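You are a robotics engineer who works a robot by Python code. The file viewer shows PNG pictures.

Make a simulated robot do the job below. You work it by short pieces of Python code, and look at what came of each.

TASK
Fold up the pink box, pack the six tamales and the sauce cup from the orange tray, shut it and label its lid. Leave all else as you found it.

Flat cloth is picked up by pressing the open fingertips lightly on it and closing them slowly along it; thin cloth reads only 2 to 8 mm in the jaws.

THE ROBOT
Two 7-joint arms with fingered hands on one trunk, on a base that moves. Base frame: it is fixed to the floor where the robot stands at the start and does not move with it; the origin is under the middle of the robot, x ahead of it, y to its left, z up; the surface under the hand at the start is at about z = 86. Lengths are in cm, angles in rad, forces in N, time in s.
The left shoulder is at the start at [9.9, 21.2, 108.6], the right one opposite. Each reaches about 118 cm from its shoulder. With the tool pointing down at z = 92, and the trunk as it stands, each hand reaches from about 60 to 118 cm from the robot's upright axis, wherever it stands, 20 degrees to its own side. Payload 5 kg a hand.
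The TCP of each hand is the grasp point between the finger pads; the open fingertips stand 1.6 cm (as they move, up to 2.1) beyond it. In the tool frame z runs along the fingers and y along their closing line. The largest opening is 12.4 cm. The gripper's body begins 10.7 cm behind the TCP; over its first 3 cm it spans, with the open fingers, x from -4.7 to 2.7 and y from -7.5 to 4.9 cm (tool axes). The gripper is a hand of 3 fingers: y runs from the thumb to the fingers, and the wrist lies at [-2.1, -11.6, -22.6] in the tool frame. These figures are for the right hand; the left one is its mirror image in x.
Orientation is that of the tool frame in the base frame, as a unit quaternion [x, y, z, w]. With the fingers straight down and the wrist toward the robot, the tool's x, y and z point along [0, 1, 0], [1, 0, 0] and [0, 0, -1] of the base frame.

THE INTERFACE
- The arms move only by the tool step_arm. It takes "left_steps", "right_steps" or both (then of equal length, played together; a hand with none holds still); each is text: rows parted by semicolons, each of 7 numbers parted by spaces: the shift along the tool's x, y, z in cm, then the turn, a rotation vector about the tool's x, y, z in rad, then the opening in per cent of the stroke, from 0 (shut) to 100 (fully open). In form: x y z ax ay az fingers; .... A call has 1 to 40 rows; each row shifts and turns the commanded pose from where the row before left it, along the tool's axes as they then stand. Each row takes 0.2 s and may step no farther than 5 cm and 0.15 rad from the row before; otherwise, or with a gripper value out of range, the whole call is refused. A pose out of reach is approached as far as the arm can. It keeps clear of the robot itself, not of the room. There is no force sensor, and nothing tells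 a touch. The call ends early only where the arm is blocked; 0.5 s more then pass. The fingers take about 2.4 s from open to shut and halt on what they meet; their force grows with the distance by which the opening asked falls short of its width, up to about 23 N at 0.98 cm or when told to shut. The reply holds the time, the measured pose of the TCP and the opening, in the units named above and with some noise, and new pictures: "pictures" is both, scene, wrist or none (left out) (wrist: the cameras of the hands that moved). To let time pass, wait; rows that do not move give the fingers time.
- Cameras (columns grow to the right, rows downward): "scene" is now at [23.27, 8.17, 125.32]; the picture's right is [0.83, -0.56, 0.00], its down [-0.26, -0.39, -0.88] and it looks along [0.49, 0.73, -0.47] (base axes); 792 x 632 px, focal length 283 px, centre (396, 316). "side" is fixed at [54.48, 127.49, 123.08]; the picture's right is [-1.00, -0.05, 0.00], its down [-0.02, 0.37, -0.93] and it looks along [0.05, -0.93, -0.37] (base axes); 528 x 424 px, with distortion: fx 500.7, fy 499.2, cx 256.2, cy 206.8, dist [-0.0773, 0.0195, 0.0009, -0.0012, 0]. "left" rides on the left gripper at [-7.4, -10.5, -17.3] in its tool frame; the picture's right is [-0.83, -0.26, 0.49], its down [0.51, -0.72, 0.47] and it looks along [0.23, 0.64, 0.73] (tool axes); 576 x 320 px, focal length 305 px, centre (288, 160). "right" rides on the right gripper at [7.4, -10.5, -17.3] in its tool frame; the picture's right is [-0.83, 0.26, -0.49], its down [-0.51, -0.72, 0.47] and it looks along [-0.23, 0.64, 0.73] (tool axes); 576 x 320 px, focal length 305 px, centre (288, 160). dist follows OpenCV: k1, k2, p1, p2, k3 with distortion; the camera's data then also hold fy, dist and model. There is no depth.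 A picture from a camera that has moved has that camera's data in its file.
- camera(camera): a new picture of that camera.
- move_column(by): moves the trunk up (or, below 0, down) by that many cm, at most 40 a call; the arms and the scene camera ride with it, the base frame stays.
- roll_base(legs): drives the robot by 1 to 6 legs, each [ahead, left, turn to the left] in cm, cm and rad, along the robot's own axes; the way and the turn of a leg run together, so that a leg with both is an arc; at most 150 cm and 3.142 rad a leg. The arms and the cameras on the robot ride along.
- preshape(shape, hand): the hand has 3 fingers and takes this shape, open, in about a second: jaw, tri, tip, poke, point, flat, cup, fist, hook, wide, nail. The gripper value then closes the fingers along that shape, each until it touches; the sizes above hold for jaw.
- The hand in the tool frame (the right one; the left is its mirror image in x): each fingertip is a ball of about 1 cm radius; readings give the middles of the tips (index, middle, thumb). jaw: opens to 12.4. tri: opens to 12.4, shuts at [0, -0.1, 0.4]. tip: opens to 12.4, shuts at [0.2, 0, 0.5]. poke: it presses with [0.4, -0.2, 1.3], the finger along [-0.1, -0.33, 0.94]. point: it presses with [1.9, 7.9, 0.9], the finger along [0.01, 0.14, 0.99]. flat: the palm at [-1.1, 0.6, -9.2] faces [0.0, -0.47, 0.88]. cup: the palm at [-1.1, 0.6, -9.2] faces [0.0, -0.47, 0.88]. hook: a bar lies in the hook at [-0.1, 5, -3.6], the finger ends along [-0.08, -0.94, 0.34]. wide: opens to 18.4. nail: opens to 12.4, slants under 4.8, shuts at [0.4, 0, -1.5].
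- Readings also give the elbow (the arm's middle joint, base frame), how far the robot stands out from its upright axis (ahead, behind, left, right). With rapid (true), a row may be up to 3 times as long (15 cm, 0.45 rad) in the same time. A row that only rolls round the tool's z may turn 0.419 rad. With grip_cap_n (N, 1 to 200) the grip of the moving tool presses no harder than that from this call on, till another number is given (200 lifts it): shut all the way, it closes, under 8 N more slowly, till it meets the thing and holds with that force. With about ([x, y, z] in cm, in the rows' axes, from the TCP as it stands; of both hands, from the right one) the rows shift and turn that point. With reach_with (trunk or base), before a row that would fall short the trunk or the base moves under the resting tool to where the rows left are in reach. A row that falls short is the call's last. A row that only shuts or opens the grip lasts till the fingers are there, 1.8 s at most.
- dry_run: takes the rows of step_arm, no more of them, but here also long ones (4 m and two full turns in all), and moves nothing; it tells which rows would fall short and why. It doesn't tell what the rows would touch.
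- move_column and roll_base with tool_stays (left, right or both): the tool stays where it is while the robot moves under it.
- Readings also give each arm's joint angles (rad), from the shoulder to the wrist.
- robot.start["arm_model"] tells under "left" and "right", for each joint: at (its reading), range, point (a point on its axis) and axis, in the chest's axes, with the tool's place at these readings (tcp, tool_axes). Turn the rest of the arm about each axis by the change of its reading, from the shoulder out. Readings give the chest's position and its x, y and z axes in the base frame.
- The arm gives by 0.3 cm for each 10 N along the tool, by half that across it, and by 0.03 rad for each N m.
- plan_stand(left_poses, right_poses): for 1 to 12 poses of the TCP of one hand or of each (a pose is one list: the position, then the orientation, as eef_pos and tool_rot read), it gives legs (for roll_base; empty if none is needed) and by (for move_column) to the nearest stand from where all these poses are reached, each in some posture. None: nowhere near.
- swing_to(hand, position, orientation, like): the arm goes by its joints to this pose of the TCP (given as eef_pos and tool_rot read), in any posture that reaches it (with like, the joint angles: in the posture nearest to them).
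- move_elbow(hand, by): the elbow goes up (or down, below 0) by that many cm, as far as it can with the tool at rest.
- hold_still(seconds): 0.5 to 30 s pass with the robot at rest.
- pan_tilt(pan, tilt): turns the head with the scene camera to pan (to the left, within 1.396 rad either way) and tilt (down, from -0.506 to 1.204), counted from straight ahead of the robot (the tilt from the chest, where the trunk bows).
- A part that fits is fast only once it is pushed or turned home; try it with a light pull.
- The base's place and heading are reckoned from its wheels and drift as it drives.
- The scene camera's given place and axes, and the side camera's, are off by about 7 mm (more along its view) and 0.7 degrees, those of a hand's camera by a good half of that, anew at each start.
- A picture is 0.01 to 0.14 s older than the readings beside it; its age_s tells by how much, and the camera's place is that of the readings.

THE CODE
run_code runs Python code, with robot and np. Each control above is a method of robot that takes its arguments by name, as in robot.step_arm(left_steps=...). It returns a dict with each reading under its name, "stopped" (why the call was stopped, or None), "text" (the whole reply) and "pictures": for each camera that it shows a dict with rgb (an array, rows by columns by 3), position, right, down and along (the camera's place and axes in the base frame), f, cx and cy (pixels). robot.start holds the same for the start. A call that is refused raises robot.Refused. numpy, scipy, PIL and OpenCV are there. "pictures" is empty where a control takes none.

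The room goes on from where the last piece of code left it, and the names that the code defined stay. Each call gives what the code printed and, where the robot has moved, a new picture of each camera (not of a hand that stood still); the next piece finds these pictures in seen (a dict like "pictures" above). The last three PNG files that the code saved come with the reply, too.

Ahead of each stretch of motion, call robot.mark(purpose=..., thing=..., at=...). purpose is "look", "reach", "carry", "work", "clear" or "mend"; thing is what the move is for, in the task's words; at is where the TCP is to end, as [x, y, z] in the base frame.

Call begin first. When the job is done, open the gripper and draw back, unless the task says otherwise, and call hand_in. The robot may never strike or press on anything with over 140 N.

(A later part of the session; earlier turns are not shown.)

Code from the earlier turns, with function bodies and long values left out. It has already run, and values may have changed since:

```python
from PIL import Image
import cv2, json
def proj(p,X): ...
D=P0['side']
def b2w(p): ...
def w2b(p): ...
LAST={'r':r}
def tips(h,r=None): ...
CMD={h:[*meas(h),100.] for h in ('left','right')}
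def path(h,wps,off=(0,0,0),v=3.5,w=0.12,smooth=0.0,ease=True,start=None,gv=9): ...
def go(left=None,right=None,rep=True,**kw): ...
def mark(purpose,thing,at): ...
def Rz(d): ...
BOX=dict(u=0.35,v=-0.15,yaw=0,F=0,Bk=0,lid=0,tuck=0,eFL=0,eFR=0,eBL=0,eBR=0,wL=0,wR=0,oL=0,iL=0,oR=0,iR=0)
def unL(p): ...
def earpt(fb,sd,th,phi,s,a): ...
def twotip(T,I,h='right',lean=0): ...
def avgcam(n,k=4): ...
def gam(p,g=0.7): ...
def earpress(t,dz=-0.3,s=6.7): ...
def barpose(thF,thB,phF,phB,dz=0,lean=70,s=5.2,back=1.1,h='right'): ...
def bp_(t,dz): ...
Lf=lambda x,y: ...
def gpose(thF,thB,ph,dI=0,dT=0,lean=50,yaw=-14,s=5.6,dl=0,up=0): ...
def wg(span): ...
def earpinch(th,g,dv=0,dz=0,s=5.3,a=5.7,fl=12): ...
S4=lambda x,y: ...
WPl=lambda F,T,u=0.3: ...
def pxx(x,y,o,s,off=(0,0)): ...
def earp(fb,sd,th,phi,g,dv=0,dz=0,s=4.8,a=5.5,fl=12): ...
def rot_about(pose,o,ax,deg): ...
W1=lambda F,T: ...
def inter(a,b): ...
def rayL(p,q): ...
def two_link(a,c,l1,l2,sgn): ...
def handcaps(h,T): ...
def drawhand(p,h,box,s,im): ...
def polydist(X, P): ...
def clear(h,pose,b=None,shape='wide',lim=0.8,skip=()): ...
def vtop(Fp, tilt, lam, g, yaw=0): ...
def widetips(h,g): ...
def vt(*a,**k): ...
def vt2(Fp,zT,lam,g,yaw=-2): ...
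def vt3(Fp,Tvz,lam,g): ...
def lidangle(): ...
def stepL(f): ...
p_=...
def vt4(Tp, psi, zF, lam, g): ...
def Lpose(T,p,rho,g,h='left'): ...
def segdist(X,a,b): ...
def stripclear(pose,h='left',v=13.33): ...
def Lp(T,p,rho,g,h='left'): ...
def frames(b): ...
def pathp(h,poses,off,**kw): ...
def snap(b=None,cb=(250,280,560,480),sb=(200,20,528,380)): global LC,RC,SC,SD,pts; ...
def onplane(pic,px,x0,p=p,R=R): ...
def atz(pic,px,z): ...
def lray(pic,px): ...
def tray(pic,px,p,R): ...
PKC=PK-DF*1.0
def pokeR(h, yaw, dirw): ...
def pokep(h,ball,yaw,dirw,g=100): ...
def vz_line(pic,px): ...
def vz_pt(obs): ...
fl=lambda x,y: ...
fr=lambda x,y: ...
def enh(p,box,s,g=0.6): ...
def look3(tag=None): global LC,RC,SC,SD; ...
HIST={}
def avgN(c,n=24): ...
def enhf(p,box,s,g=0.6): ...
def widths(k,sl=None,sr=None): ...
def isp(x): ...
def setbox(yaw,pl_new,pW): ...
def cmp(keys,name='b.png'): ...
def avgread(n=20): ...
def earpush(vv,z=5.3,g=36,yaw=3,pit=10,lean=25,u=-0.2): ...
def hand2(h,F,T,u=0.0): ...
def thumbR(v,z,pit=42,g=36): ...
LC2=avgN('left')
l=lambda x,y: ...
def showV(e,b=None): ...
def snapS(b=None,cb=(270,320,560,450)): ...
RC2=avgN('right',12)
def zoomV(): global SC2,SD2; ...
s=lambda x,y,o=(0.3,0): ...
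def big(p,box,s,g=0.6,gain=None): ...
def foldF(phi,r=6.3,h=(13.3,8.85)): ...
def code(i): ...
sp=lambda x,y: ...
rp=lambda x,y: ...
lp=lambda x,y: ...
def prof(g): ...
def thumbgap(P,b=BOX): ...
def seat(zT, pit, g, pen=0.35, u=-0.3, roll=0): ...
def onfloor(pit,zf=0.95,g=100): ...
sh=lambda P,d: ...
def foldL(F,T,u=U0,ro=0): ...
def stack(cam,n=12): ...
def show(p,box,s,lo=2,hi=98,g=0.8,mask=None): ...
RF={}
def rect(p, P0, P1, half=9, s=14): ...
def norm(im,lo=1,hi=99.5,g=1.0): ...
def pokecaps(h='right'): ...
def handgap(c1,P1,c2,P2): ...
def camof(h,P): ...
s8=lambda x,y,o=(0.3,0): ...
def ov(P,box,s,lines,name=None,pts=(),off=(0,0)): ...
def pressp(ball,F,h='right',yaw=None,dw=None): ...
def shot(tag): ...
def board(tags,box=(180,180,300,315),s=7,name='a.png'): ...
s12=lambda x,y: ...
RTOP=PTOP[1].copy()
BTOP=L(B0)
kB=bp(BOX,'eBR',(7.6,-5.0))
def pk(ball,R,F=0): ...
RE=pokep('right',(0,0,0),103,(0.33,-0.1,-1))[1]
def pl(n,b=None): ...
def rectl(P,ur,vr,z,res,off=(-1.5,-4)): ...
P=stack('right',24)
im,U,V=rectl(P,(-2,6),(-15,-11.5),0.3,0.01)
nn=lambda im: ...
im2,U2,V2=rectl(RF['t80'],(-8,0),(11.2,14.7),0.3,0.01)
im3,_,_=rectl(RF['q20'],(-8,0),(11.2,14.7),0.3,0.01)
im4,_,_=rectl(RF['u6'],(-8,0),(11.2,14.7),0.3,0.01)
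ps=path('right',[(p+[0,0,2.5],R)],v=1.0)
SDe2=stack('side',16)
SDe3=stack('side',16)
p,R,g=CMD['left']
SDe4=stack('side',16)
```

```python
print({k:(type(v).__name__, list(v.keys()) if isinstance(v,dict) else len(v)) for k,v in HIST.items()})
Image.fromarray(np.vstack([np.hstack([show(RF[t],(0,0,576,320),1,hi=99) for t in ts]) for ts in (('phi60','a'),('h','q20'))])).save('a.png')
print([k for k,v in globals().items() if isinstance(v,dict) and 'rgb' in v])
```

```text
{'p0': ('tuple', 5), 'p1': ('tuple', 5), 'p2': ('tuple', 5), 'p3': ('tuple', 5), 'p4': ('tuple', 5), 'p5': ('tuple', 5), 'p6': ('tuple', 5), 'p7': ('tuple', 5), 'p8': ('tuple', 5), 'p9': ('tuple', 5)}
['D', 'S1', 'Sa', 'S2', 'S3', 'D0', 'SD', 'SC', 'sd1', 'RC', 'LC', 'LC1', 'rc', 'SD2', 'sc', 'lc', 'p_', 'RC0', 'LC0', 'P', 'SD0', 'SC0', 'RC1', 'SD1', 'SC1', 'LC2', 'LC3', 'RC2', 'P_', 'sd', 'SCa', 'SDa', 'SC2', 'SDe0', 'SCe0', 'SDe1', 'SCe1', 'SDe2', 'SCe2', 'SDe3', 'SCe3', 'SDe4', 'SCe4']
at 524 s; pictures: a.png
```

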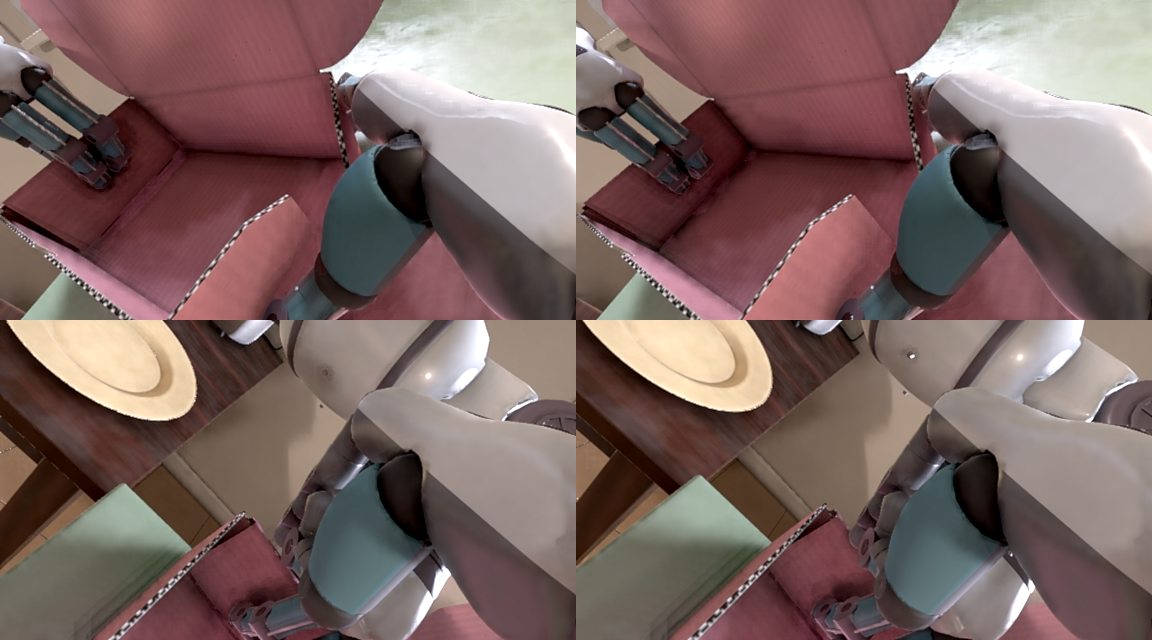

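```python
names=[k for k,v in globals().items() if isinstance(v,dict) and 'rgb' in v and v['rgb'].shape[1]==576]
print(names, [[type(x).__name__ for x in HIST['p0']]])
ims=[show(globals()[k],(0,0,576,320),1,hi=99) for k in names]
for im,k in zip(ims,names): cv2.putText(im,k,(5,20),0,0.7,(0,255,255),2)
while len(ims)%3: ims.append(ims[0]*0)
Image.fromarray(np.vstack([np.hstack(ims[i:i+3]) for i in range(0,len(ims),3)])).save('a.png')
```

```text
['RC', 'LC', 'LC1', 'rc', 'lc', 'p_', 'RC0', 'LC0', 'P', 'RC1', 'LC2', 'LC3', 'RC2', 'P_'] [['dict', 'dict', 'dict', 'dict', 'dict']]
at 524 s; pictures: a.png
```

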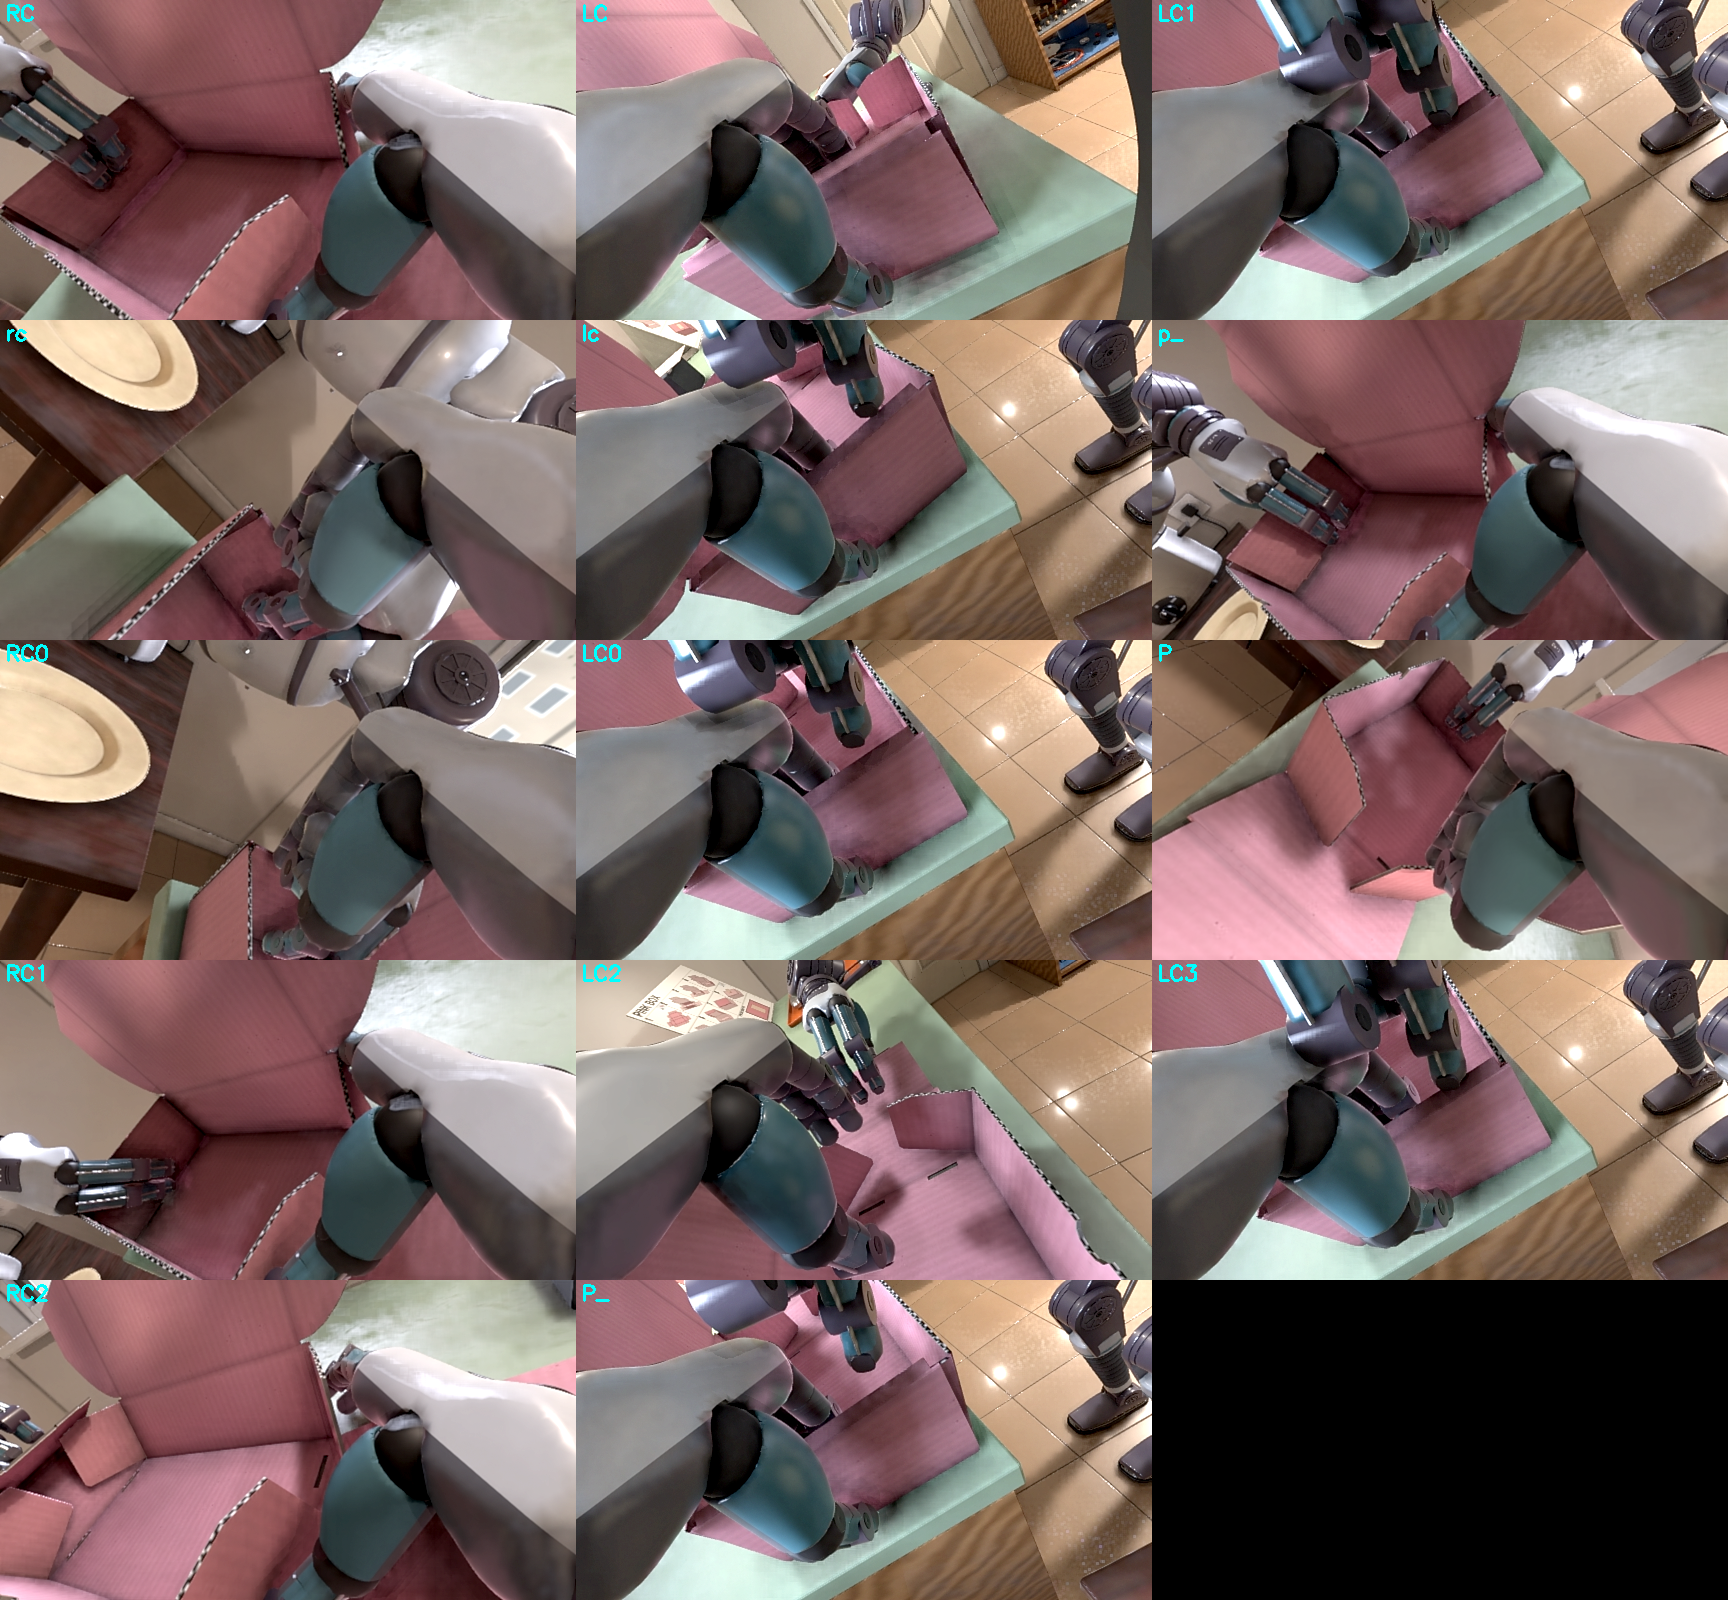

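```python
a=show(p_,(70,160,220,300),6,hi=90);b=show(RF['phi60'],(65,130,215,270),6,hi=90)
c=show(LC2,(250,150,400,290),6,hi=97);d=show(RC2,(20,150,170,290),6,hi=97)
Image.fromarray(np.vstack([np.hstack([a,b]),np.hstack([c,d])])).save('a.png')
```

```text
at 524 s; pictures: a.png
```

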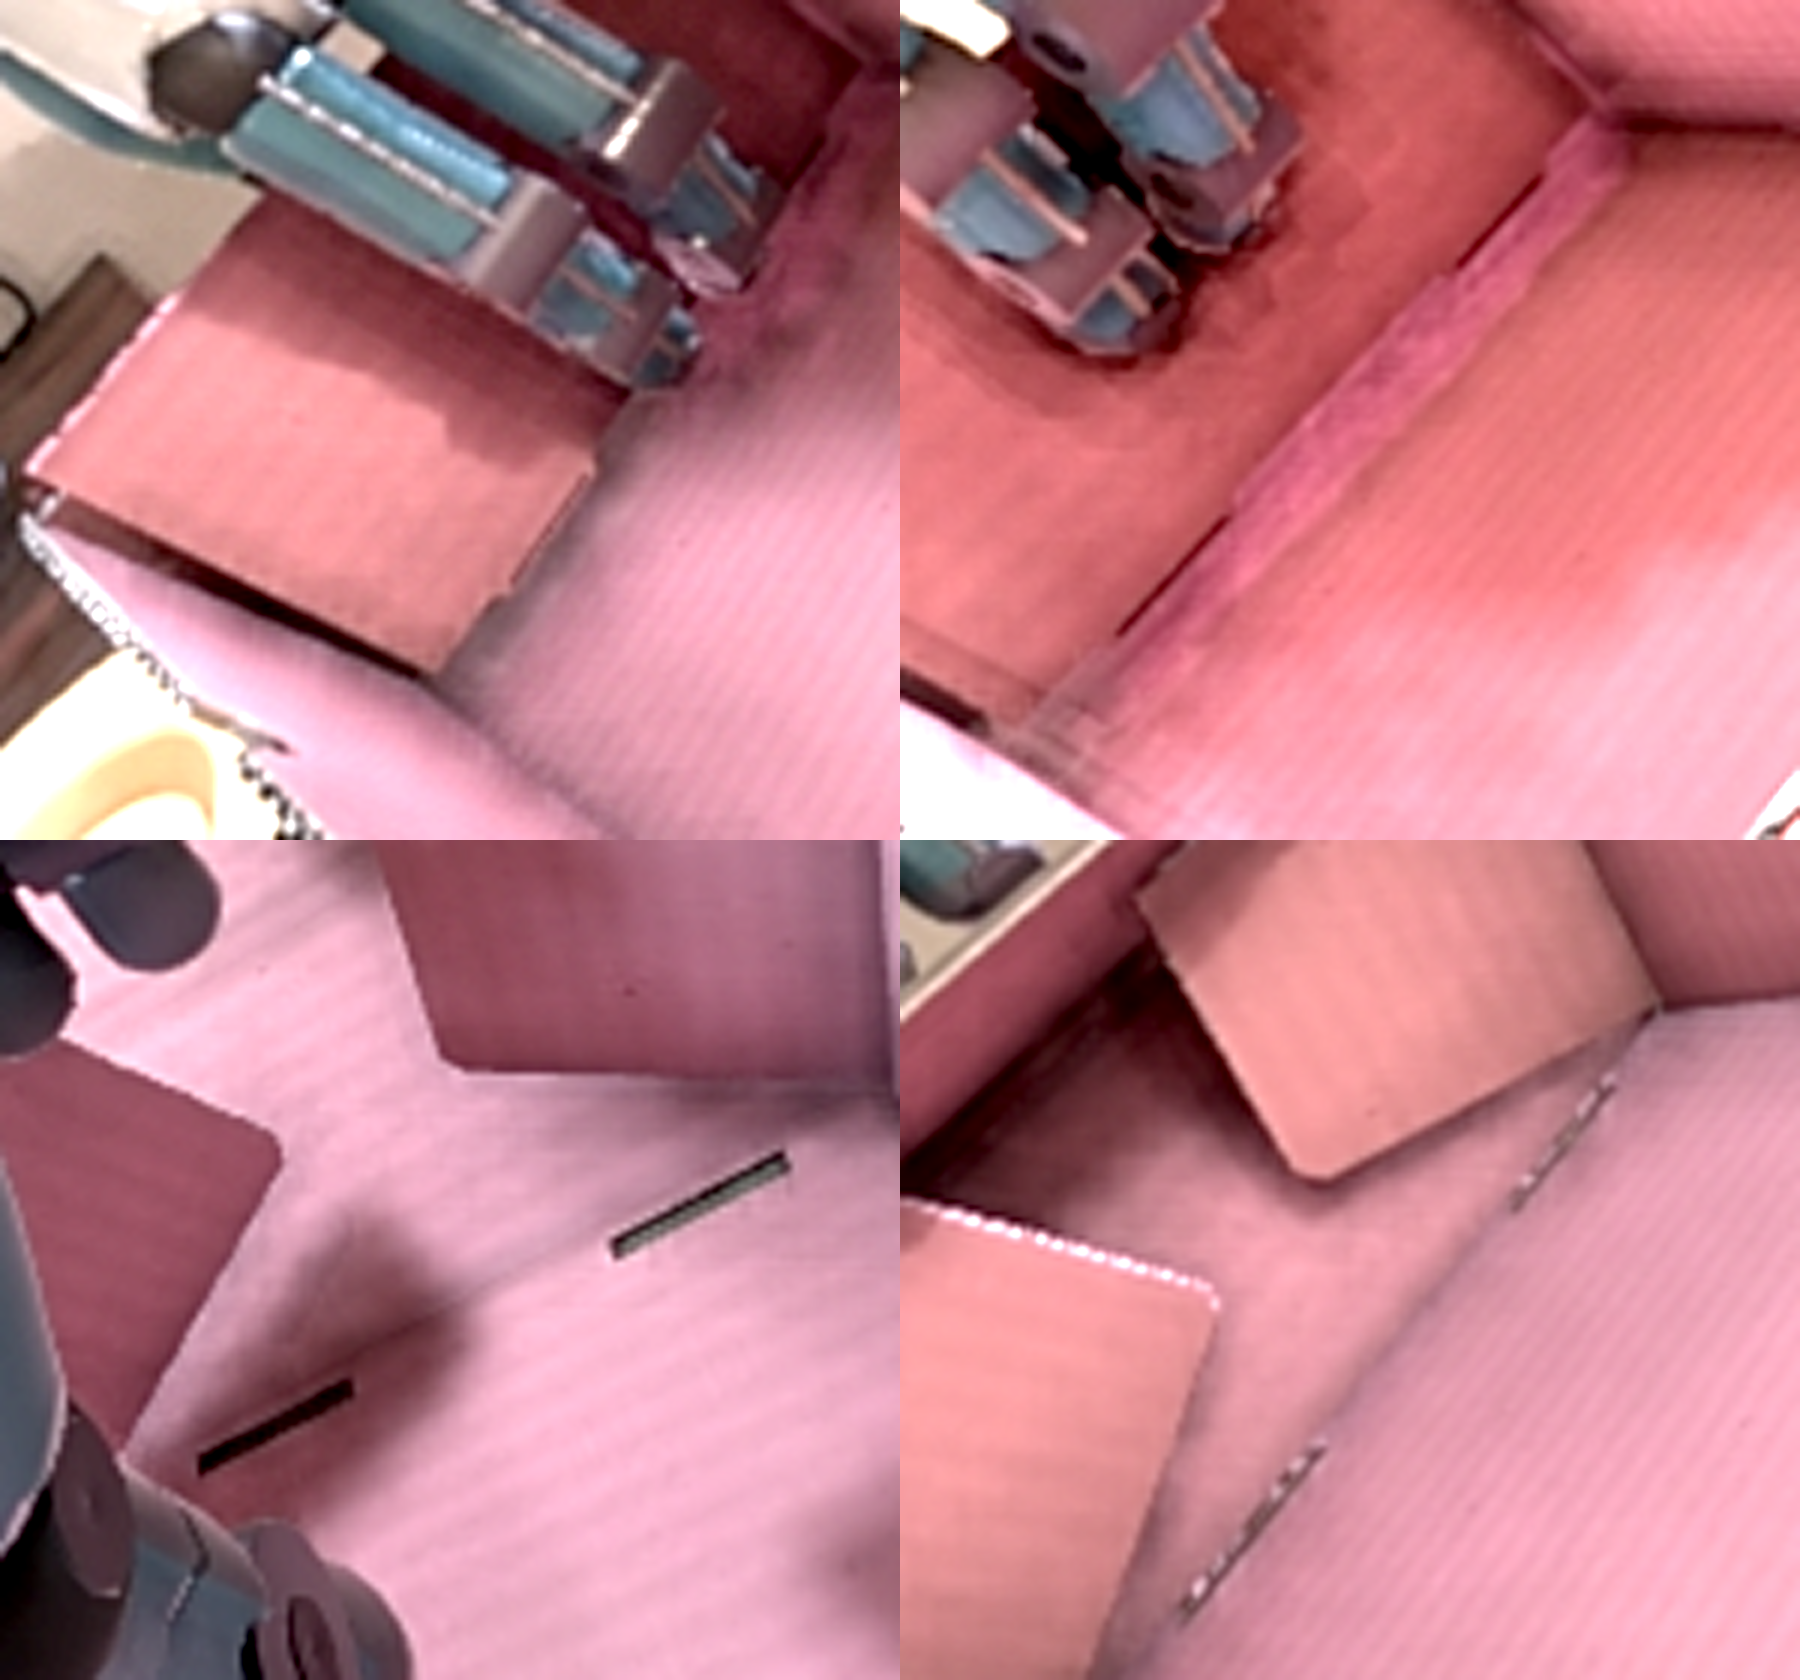

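```python
names=[k for k,v in globals().items() if isinstance(v,dict) and 'rgb' in v and v['rgb'].shape[1]==528 and not k.startswith('SDe')]
pics=[globals()[k] for k in names]
for k,v in HIST.items():
    for j,x in enumerate(v):
        if isinstance(x,dict) and 'rgb' in x and x['rgb'].shape[1]==528 and k in('p0','p4','p9'): pics.append(x);names.append(k)
st=robot.start['pictures'];print(st.keys());pics.append(st['side']);names.append('start')
ims=[show(p,(0,0,528,424),0.7,hi=99) for p in pics]
for im,k in zip(ims,names): cv2.putText(im,k,(5,20),0,0.7,(0,255,255),2)
while len(ims)%4: ims.append(ims[0]*0)
Image.fromarray(np.vstack([np.hstack(ims[i:i+4]) for i in range(0,len(ims),4)])).save('a.png')
out=[]
for t in ('h','q20','q50','s6','s3','s0','t50','t80','u6'):
    im,_,_=rectl(RF[t],(-8,-1),(12.2,13.9),0.3,0.007);im=nn(im);cv2.putText(im,t,(5,20),0,0.7,(0,0,0),2);out.append(im)
Image.fromarray(np.vstack(out)).save('b.png')
```

```text
dict_keys(['scene', 'right', 'left', 'side'])
at 524 s; pictures: a.png
```

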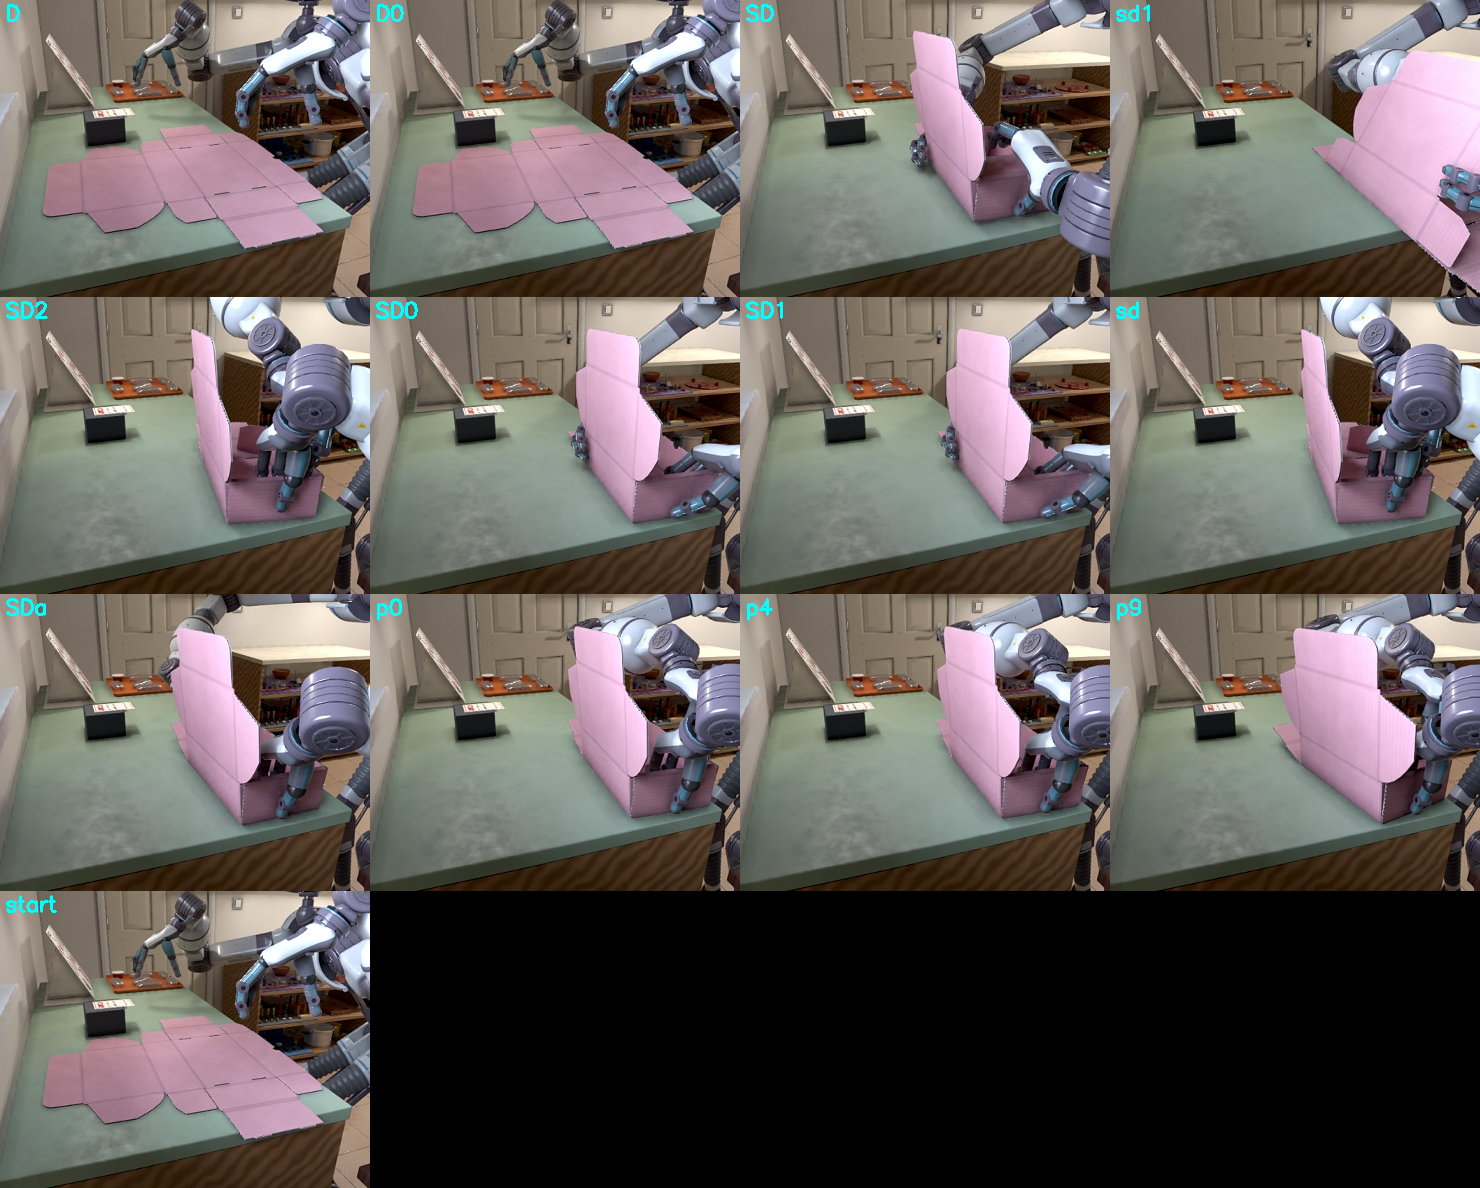

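```python
Image.fromarray(np.vstack([show(D,(335,320,475,365),10,hi=99),show(D,(290,255,430,300),10,hi=99)])).save('a.png')
out=[]
for t in ('h','q20','q50','s6','s3','s0','t50','t80','u6'):
    im,_,_=rectl(RF[t],(-8,-1),(12.2,13.9),0.3,0.01);im=nn(im).copy();cv2.putText(im,t,(5,20),0,0.7,(0,0,0),2);out.append(im)
Image.fromarray(np.vstack(out)).save('b.png')
Image.fromarray(np.vstack([np.hstack([show(RF[t],(238,176,278,220),9,hi=97) for t in ts]) for ts in (('h','q20','q50','s6'),('s3','s0','t80','u6'))])).save('c.png')
for t in ('q20','q50','s6','s3','s0','t50','t80','u6'):
    r=RF[t]['r'];print(t,r['time'],unL(tips('right',r)[0]).round(2),r['left_gripper_width'],[unL(x).round(2).tolist() for x in tips('left',r)])
```

```text
q20 503.2 [-6.11 12.92  9.7 ] 1.26 [[-2.07, 11.39, 3.37], [0.37, 11.51, 3.42], [-1.35, 14.71, 3.69]]
q50 504.6 [-6.03 12.8   9.58] 1.26 [[-2.07, 11.48, 3.6], [0.37, 11.6, 3.64], [-1.22, 14.91, 3.86]]
s6 506.7 [-5.96 12.83  9.64] 1.2 [[-1.87, 12.0, 3.72], [0.44, 12.01, 3.69], [-1.29, 14.54, 3.88]]
s3 507.8 [-6.14 12.95  9.47] 0.95 [[-2.05, 11.98, 3.73], [0.45, 12.06, 3.76], [-1.3, 14.47, 3.97]]
s0 508.8 [-6.07 12.96  9.42] 0.94 [[-1.89, 12.06, 3.75], [0.36, 11.97, 3.77], [-1.31, 14.48, 3.95]]
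t50 510.1 [-6.17 12.99  9.48] 0.92 [[-1.91, 12.06, 3.75], [0.34, 11.96, 3.77], [-1.33, 14.48, 3.95]]
t80 511.4 [-5.96 13.12  9.51] 0.92 [[-2.21, 12.26, 3.74], [0.06, 12.24, 3.81], [-1.54, 14.64, 3.91]]
u6 513.3 [-5.96 12.9   9.62] 0.91 [[-2.18, 12.25, 3.7], [0.22, 12.14, 3.83], [-1.49, 14.64, 3.93]]
at 524 s; pictures: a.png, b.png, c.png
```

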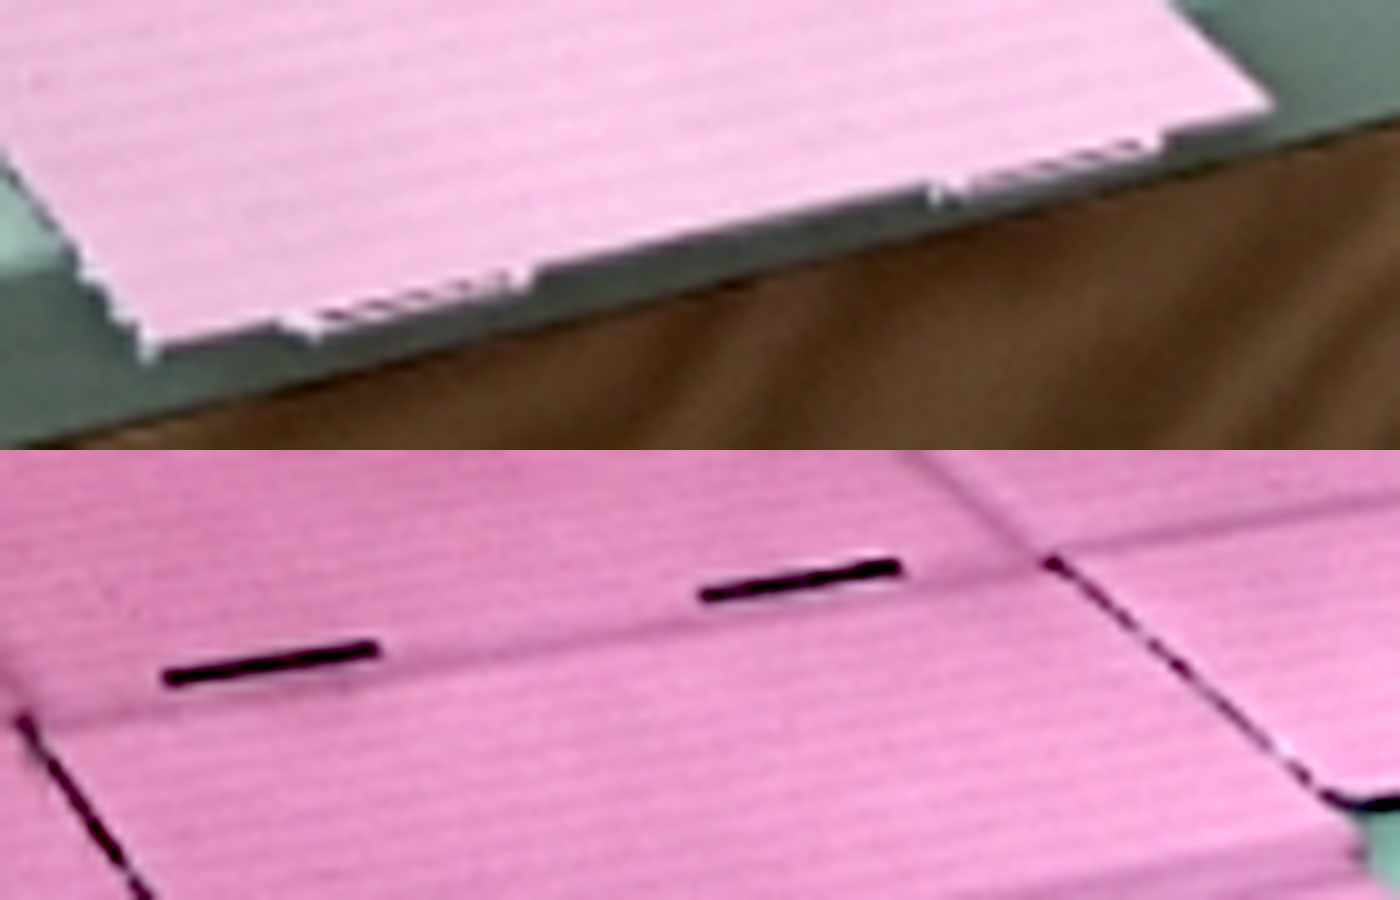

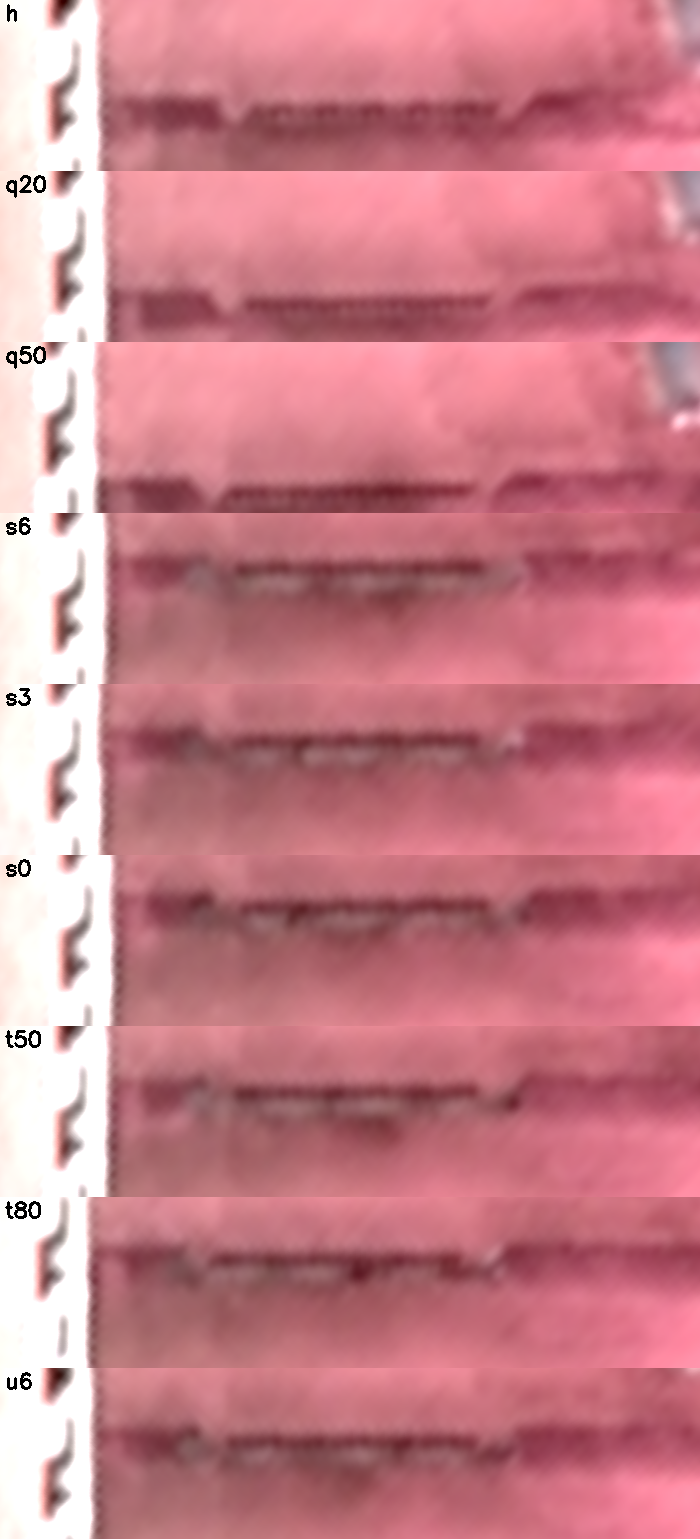

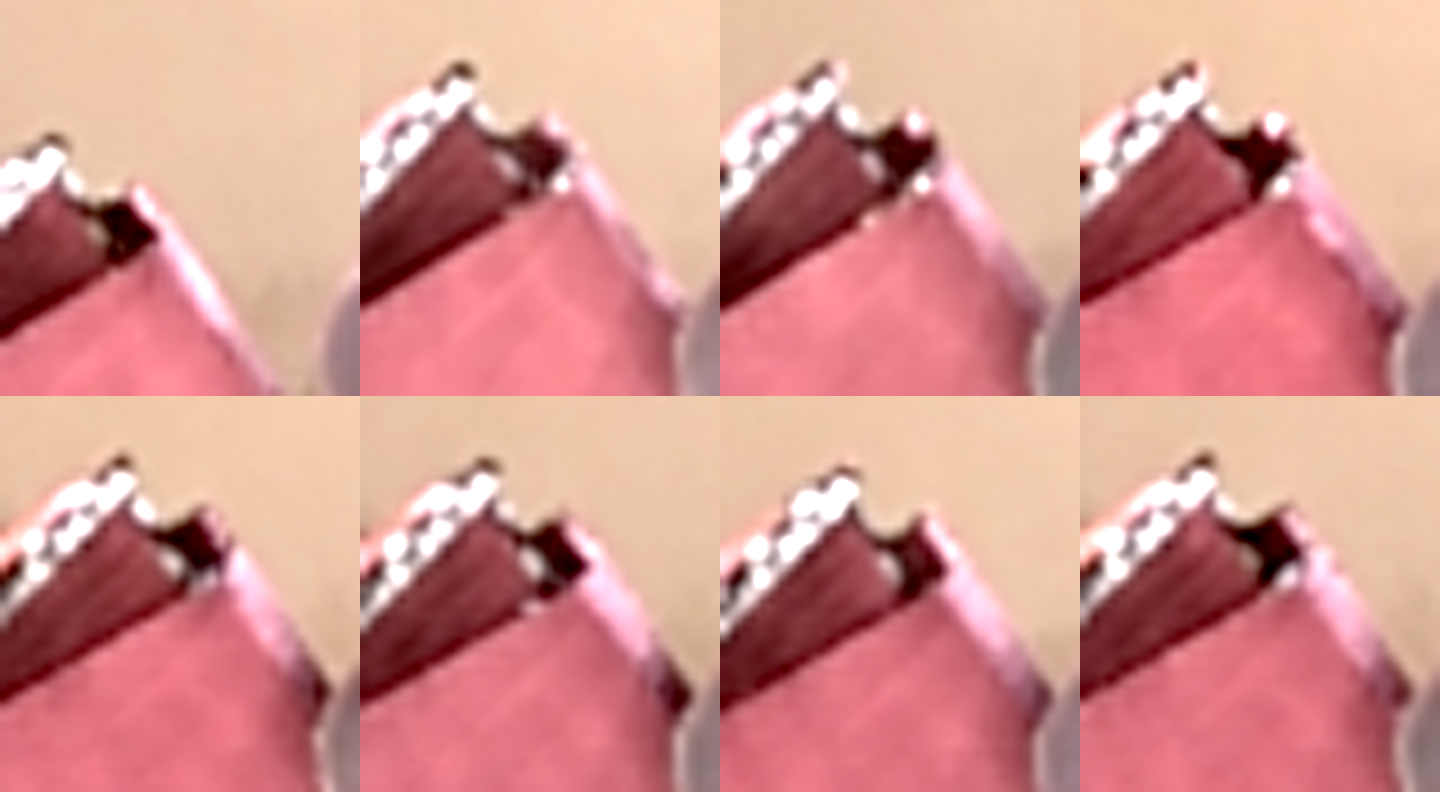

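```python
psR=path('right',[(kB+[-2,5,5.0],RE),(BTOP+[-0.8,-1.0,3.3],RTOP),(BTOP+[0,0,1.0],RTOP)],off=PKC,v=3.0,smooth=0.8)
p,R,g=CMD['left'];n=len(psR)
psL=[[p,R,float(x)] for x in np.interp(np.arange(n),[0,7,n],[22,6,6])]
mark('reach','pink box left wall top',psR[-1][0])
go(left=psL,right=psR)
shot('v0');board(['s6','u6','v0'],(176,170,290,310),5)
```

```text
left tcp [-0.84 25.46  4.26] err [ 0.09 -0.01  0.19] rot err [-0.13  0.11 -0.12] w 1.24 elbow [-37.  50.  15.] q [ 0.9   0.82 -0.35  1.75  1.53 -1.7  -1.15]
   tips [[-1.8, 24.31, 3.84], [0.52, 23.8, 3.79], [-0.68, 26.56, 4.04]]
right tcp [-5.38 25.67 11.01] err [ 0.04 -0.07  0.05] rot err [0.19 0.28 0.07] w 0.02 elbow [-11. -27.  56.] q [ 2.31  0.06 -2.2   1.81  0.56 -0.08  0.93]
   tips [[-5.74, 25.75, 10.51], [-5.51, 23.97, 16.57], [-7.34, 23.91, 15.38]]
v0 R ball [-6.13 12.76 10.51] err [ 0.04 -0.07  0.05] L [[-2.0, 12.07, 3.84], [0.37, 11.99, 3.79], [-1.3, 14.48, 4.04]] 1.24 Lerr [ 0.09 -0.01  0.19]
at 527 s; pictures: scene, right, left, side, a.png
```

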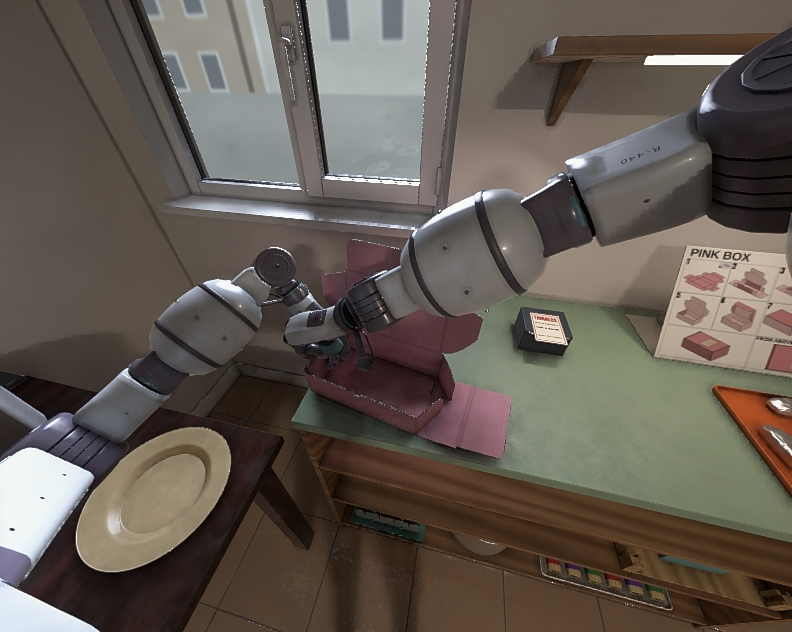

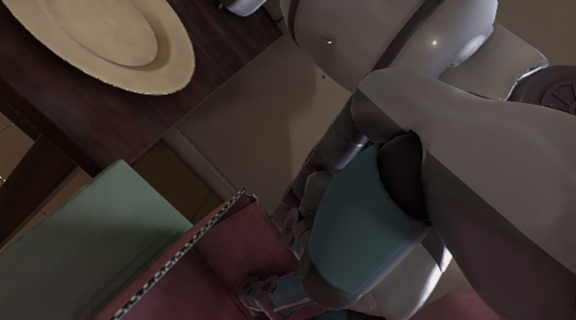

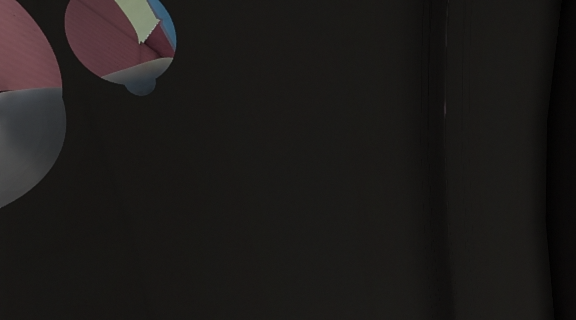

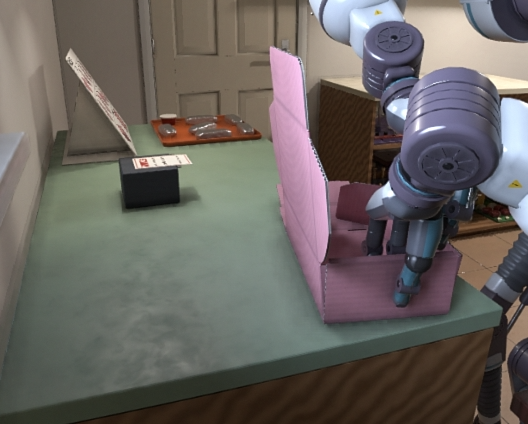

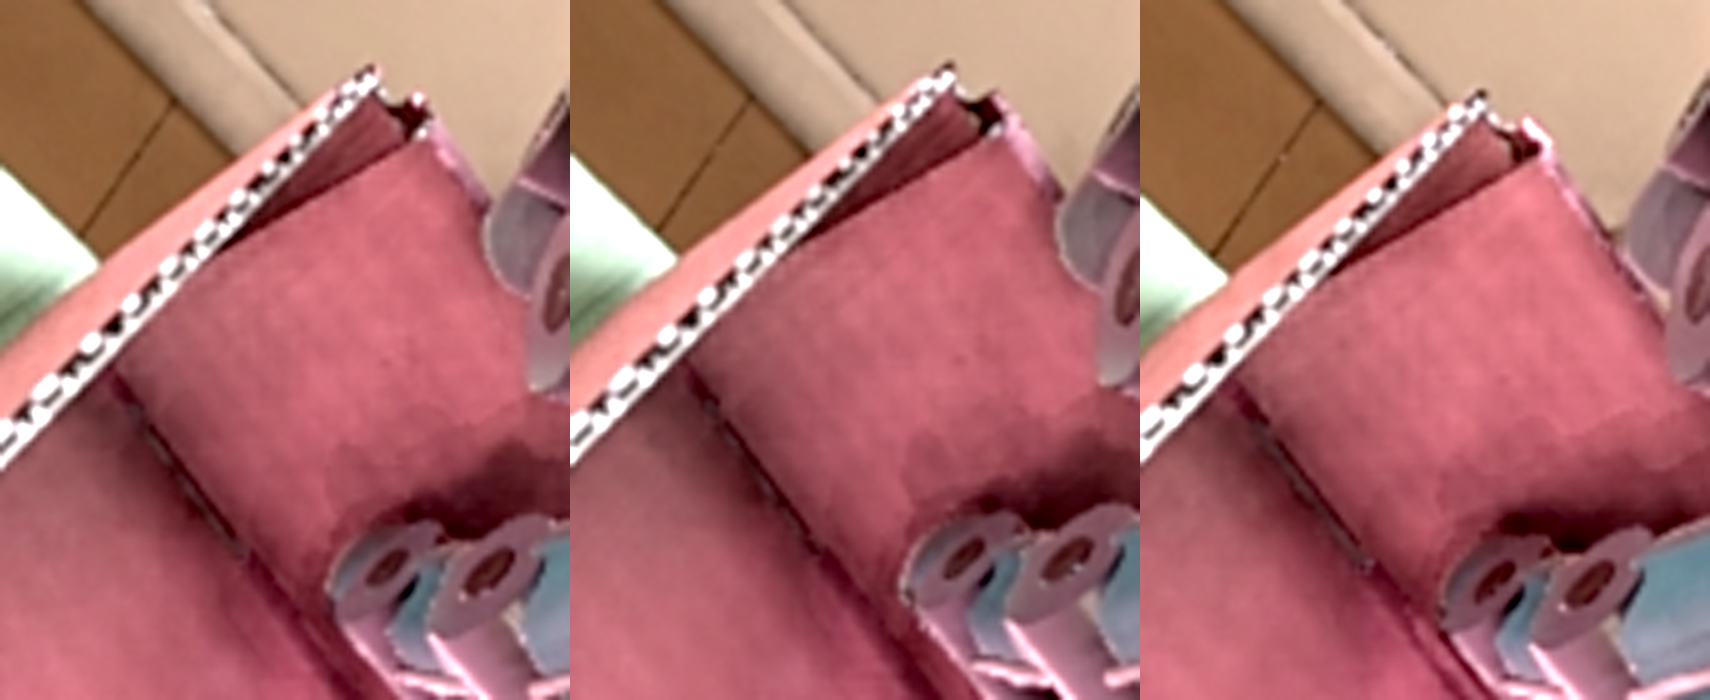

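```python
mark('work','pink box left wall top',BTOP)
def presstop(F,ball=None,v=0.5,hold=2):
    ps=pathp('right',[pk(BTOP if ball is None else ball,RTOP,F)],PKC,v=v);go(right=ps+[ps[-1]]*hold,rep=False)
presstop(40);shot('v40');presstop(80);shot('v80')
board(['v0','v40','v80'],(176,170,290,310),5)
def tabs(tags,name='b.png',vr=(12.2,14.2)):
    out=[]
    for t in tags:
        im,_,_=rectl(RF[t],(-8,-1),vr,0.3,0.01);im=nn(im).copy();cv2.putText(im,t,(5,20),0,0.7,(0,0,0),2)
        out.append(np.hstack([im,cv2.resize(show(RF[t],(238,176,288,216),5,hi=97),(im.shape[0]*5//4,im.shape[0]))]))
    Image.fromarray(np.vstack(out)).save(name)
tabs(['t80','v0','v40','v80'])
```

```text
v40 R ball [-6.03 12.87  9.47] err [-0.1  -0.19  1.14] L [[-1.94, 11.9, 3.6], [0.36, 11.92, 3.51], [-1.29, 14.61, 3.81]] 0.86 Lerr [ 0.   -0.21  0.03]
v80 R ball [-6.04 12.96  9.47] err [-0.17 -0.12  2.29] L [[-2.04, 12.04, 3.61], [0.29, 11.96, 3.81], [-1.41, 14.68, 3.92]] 0.91 Lerr [ 0.06 -0.12  0.13]
at 531 s; pictures: scene, right, left, side, a.png, b.png
```

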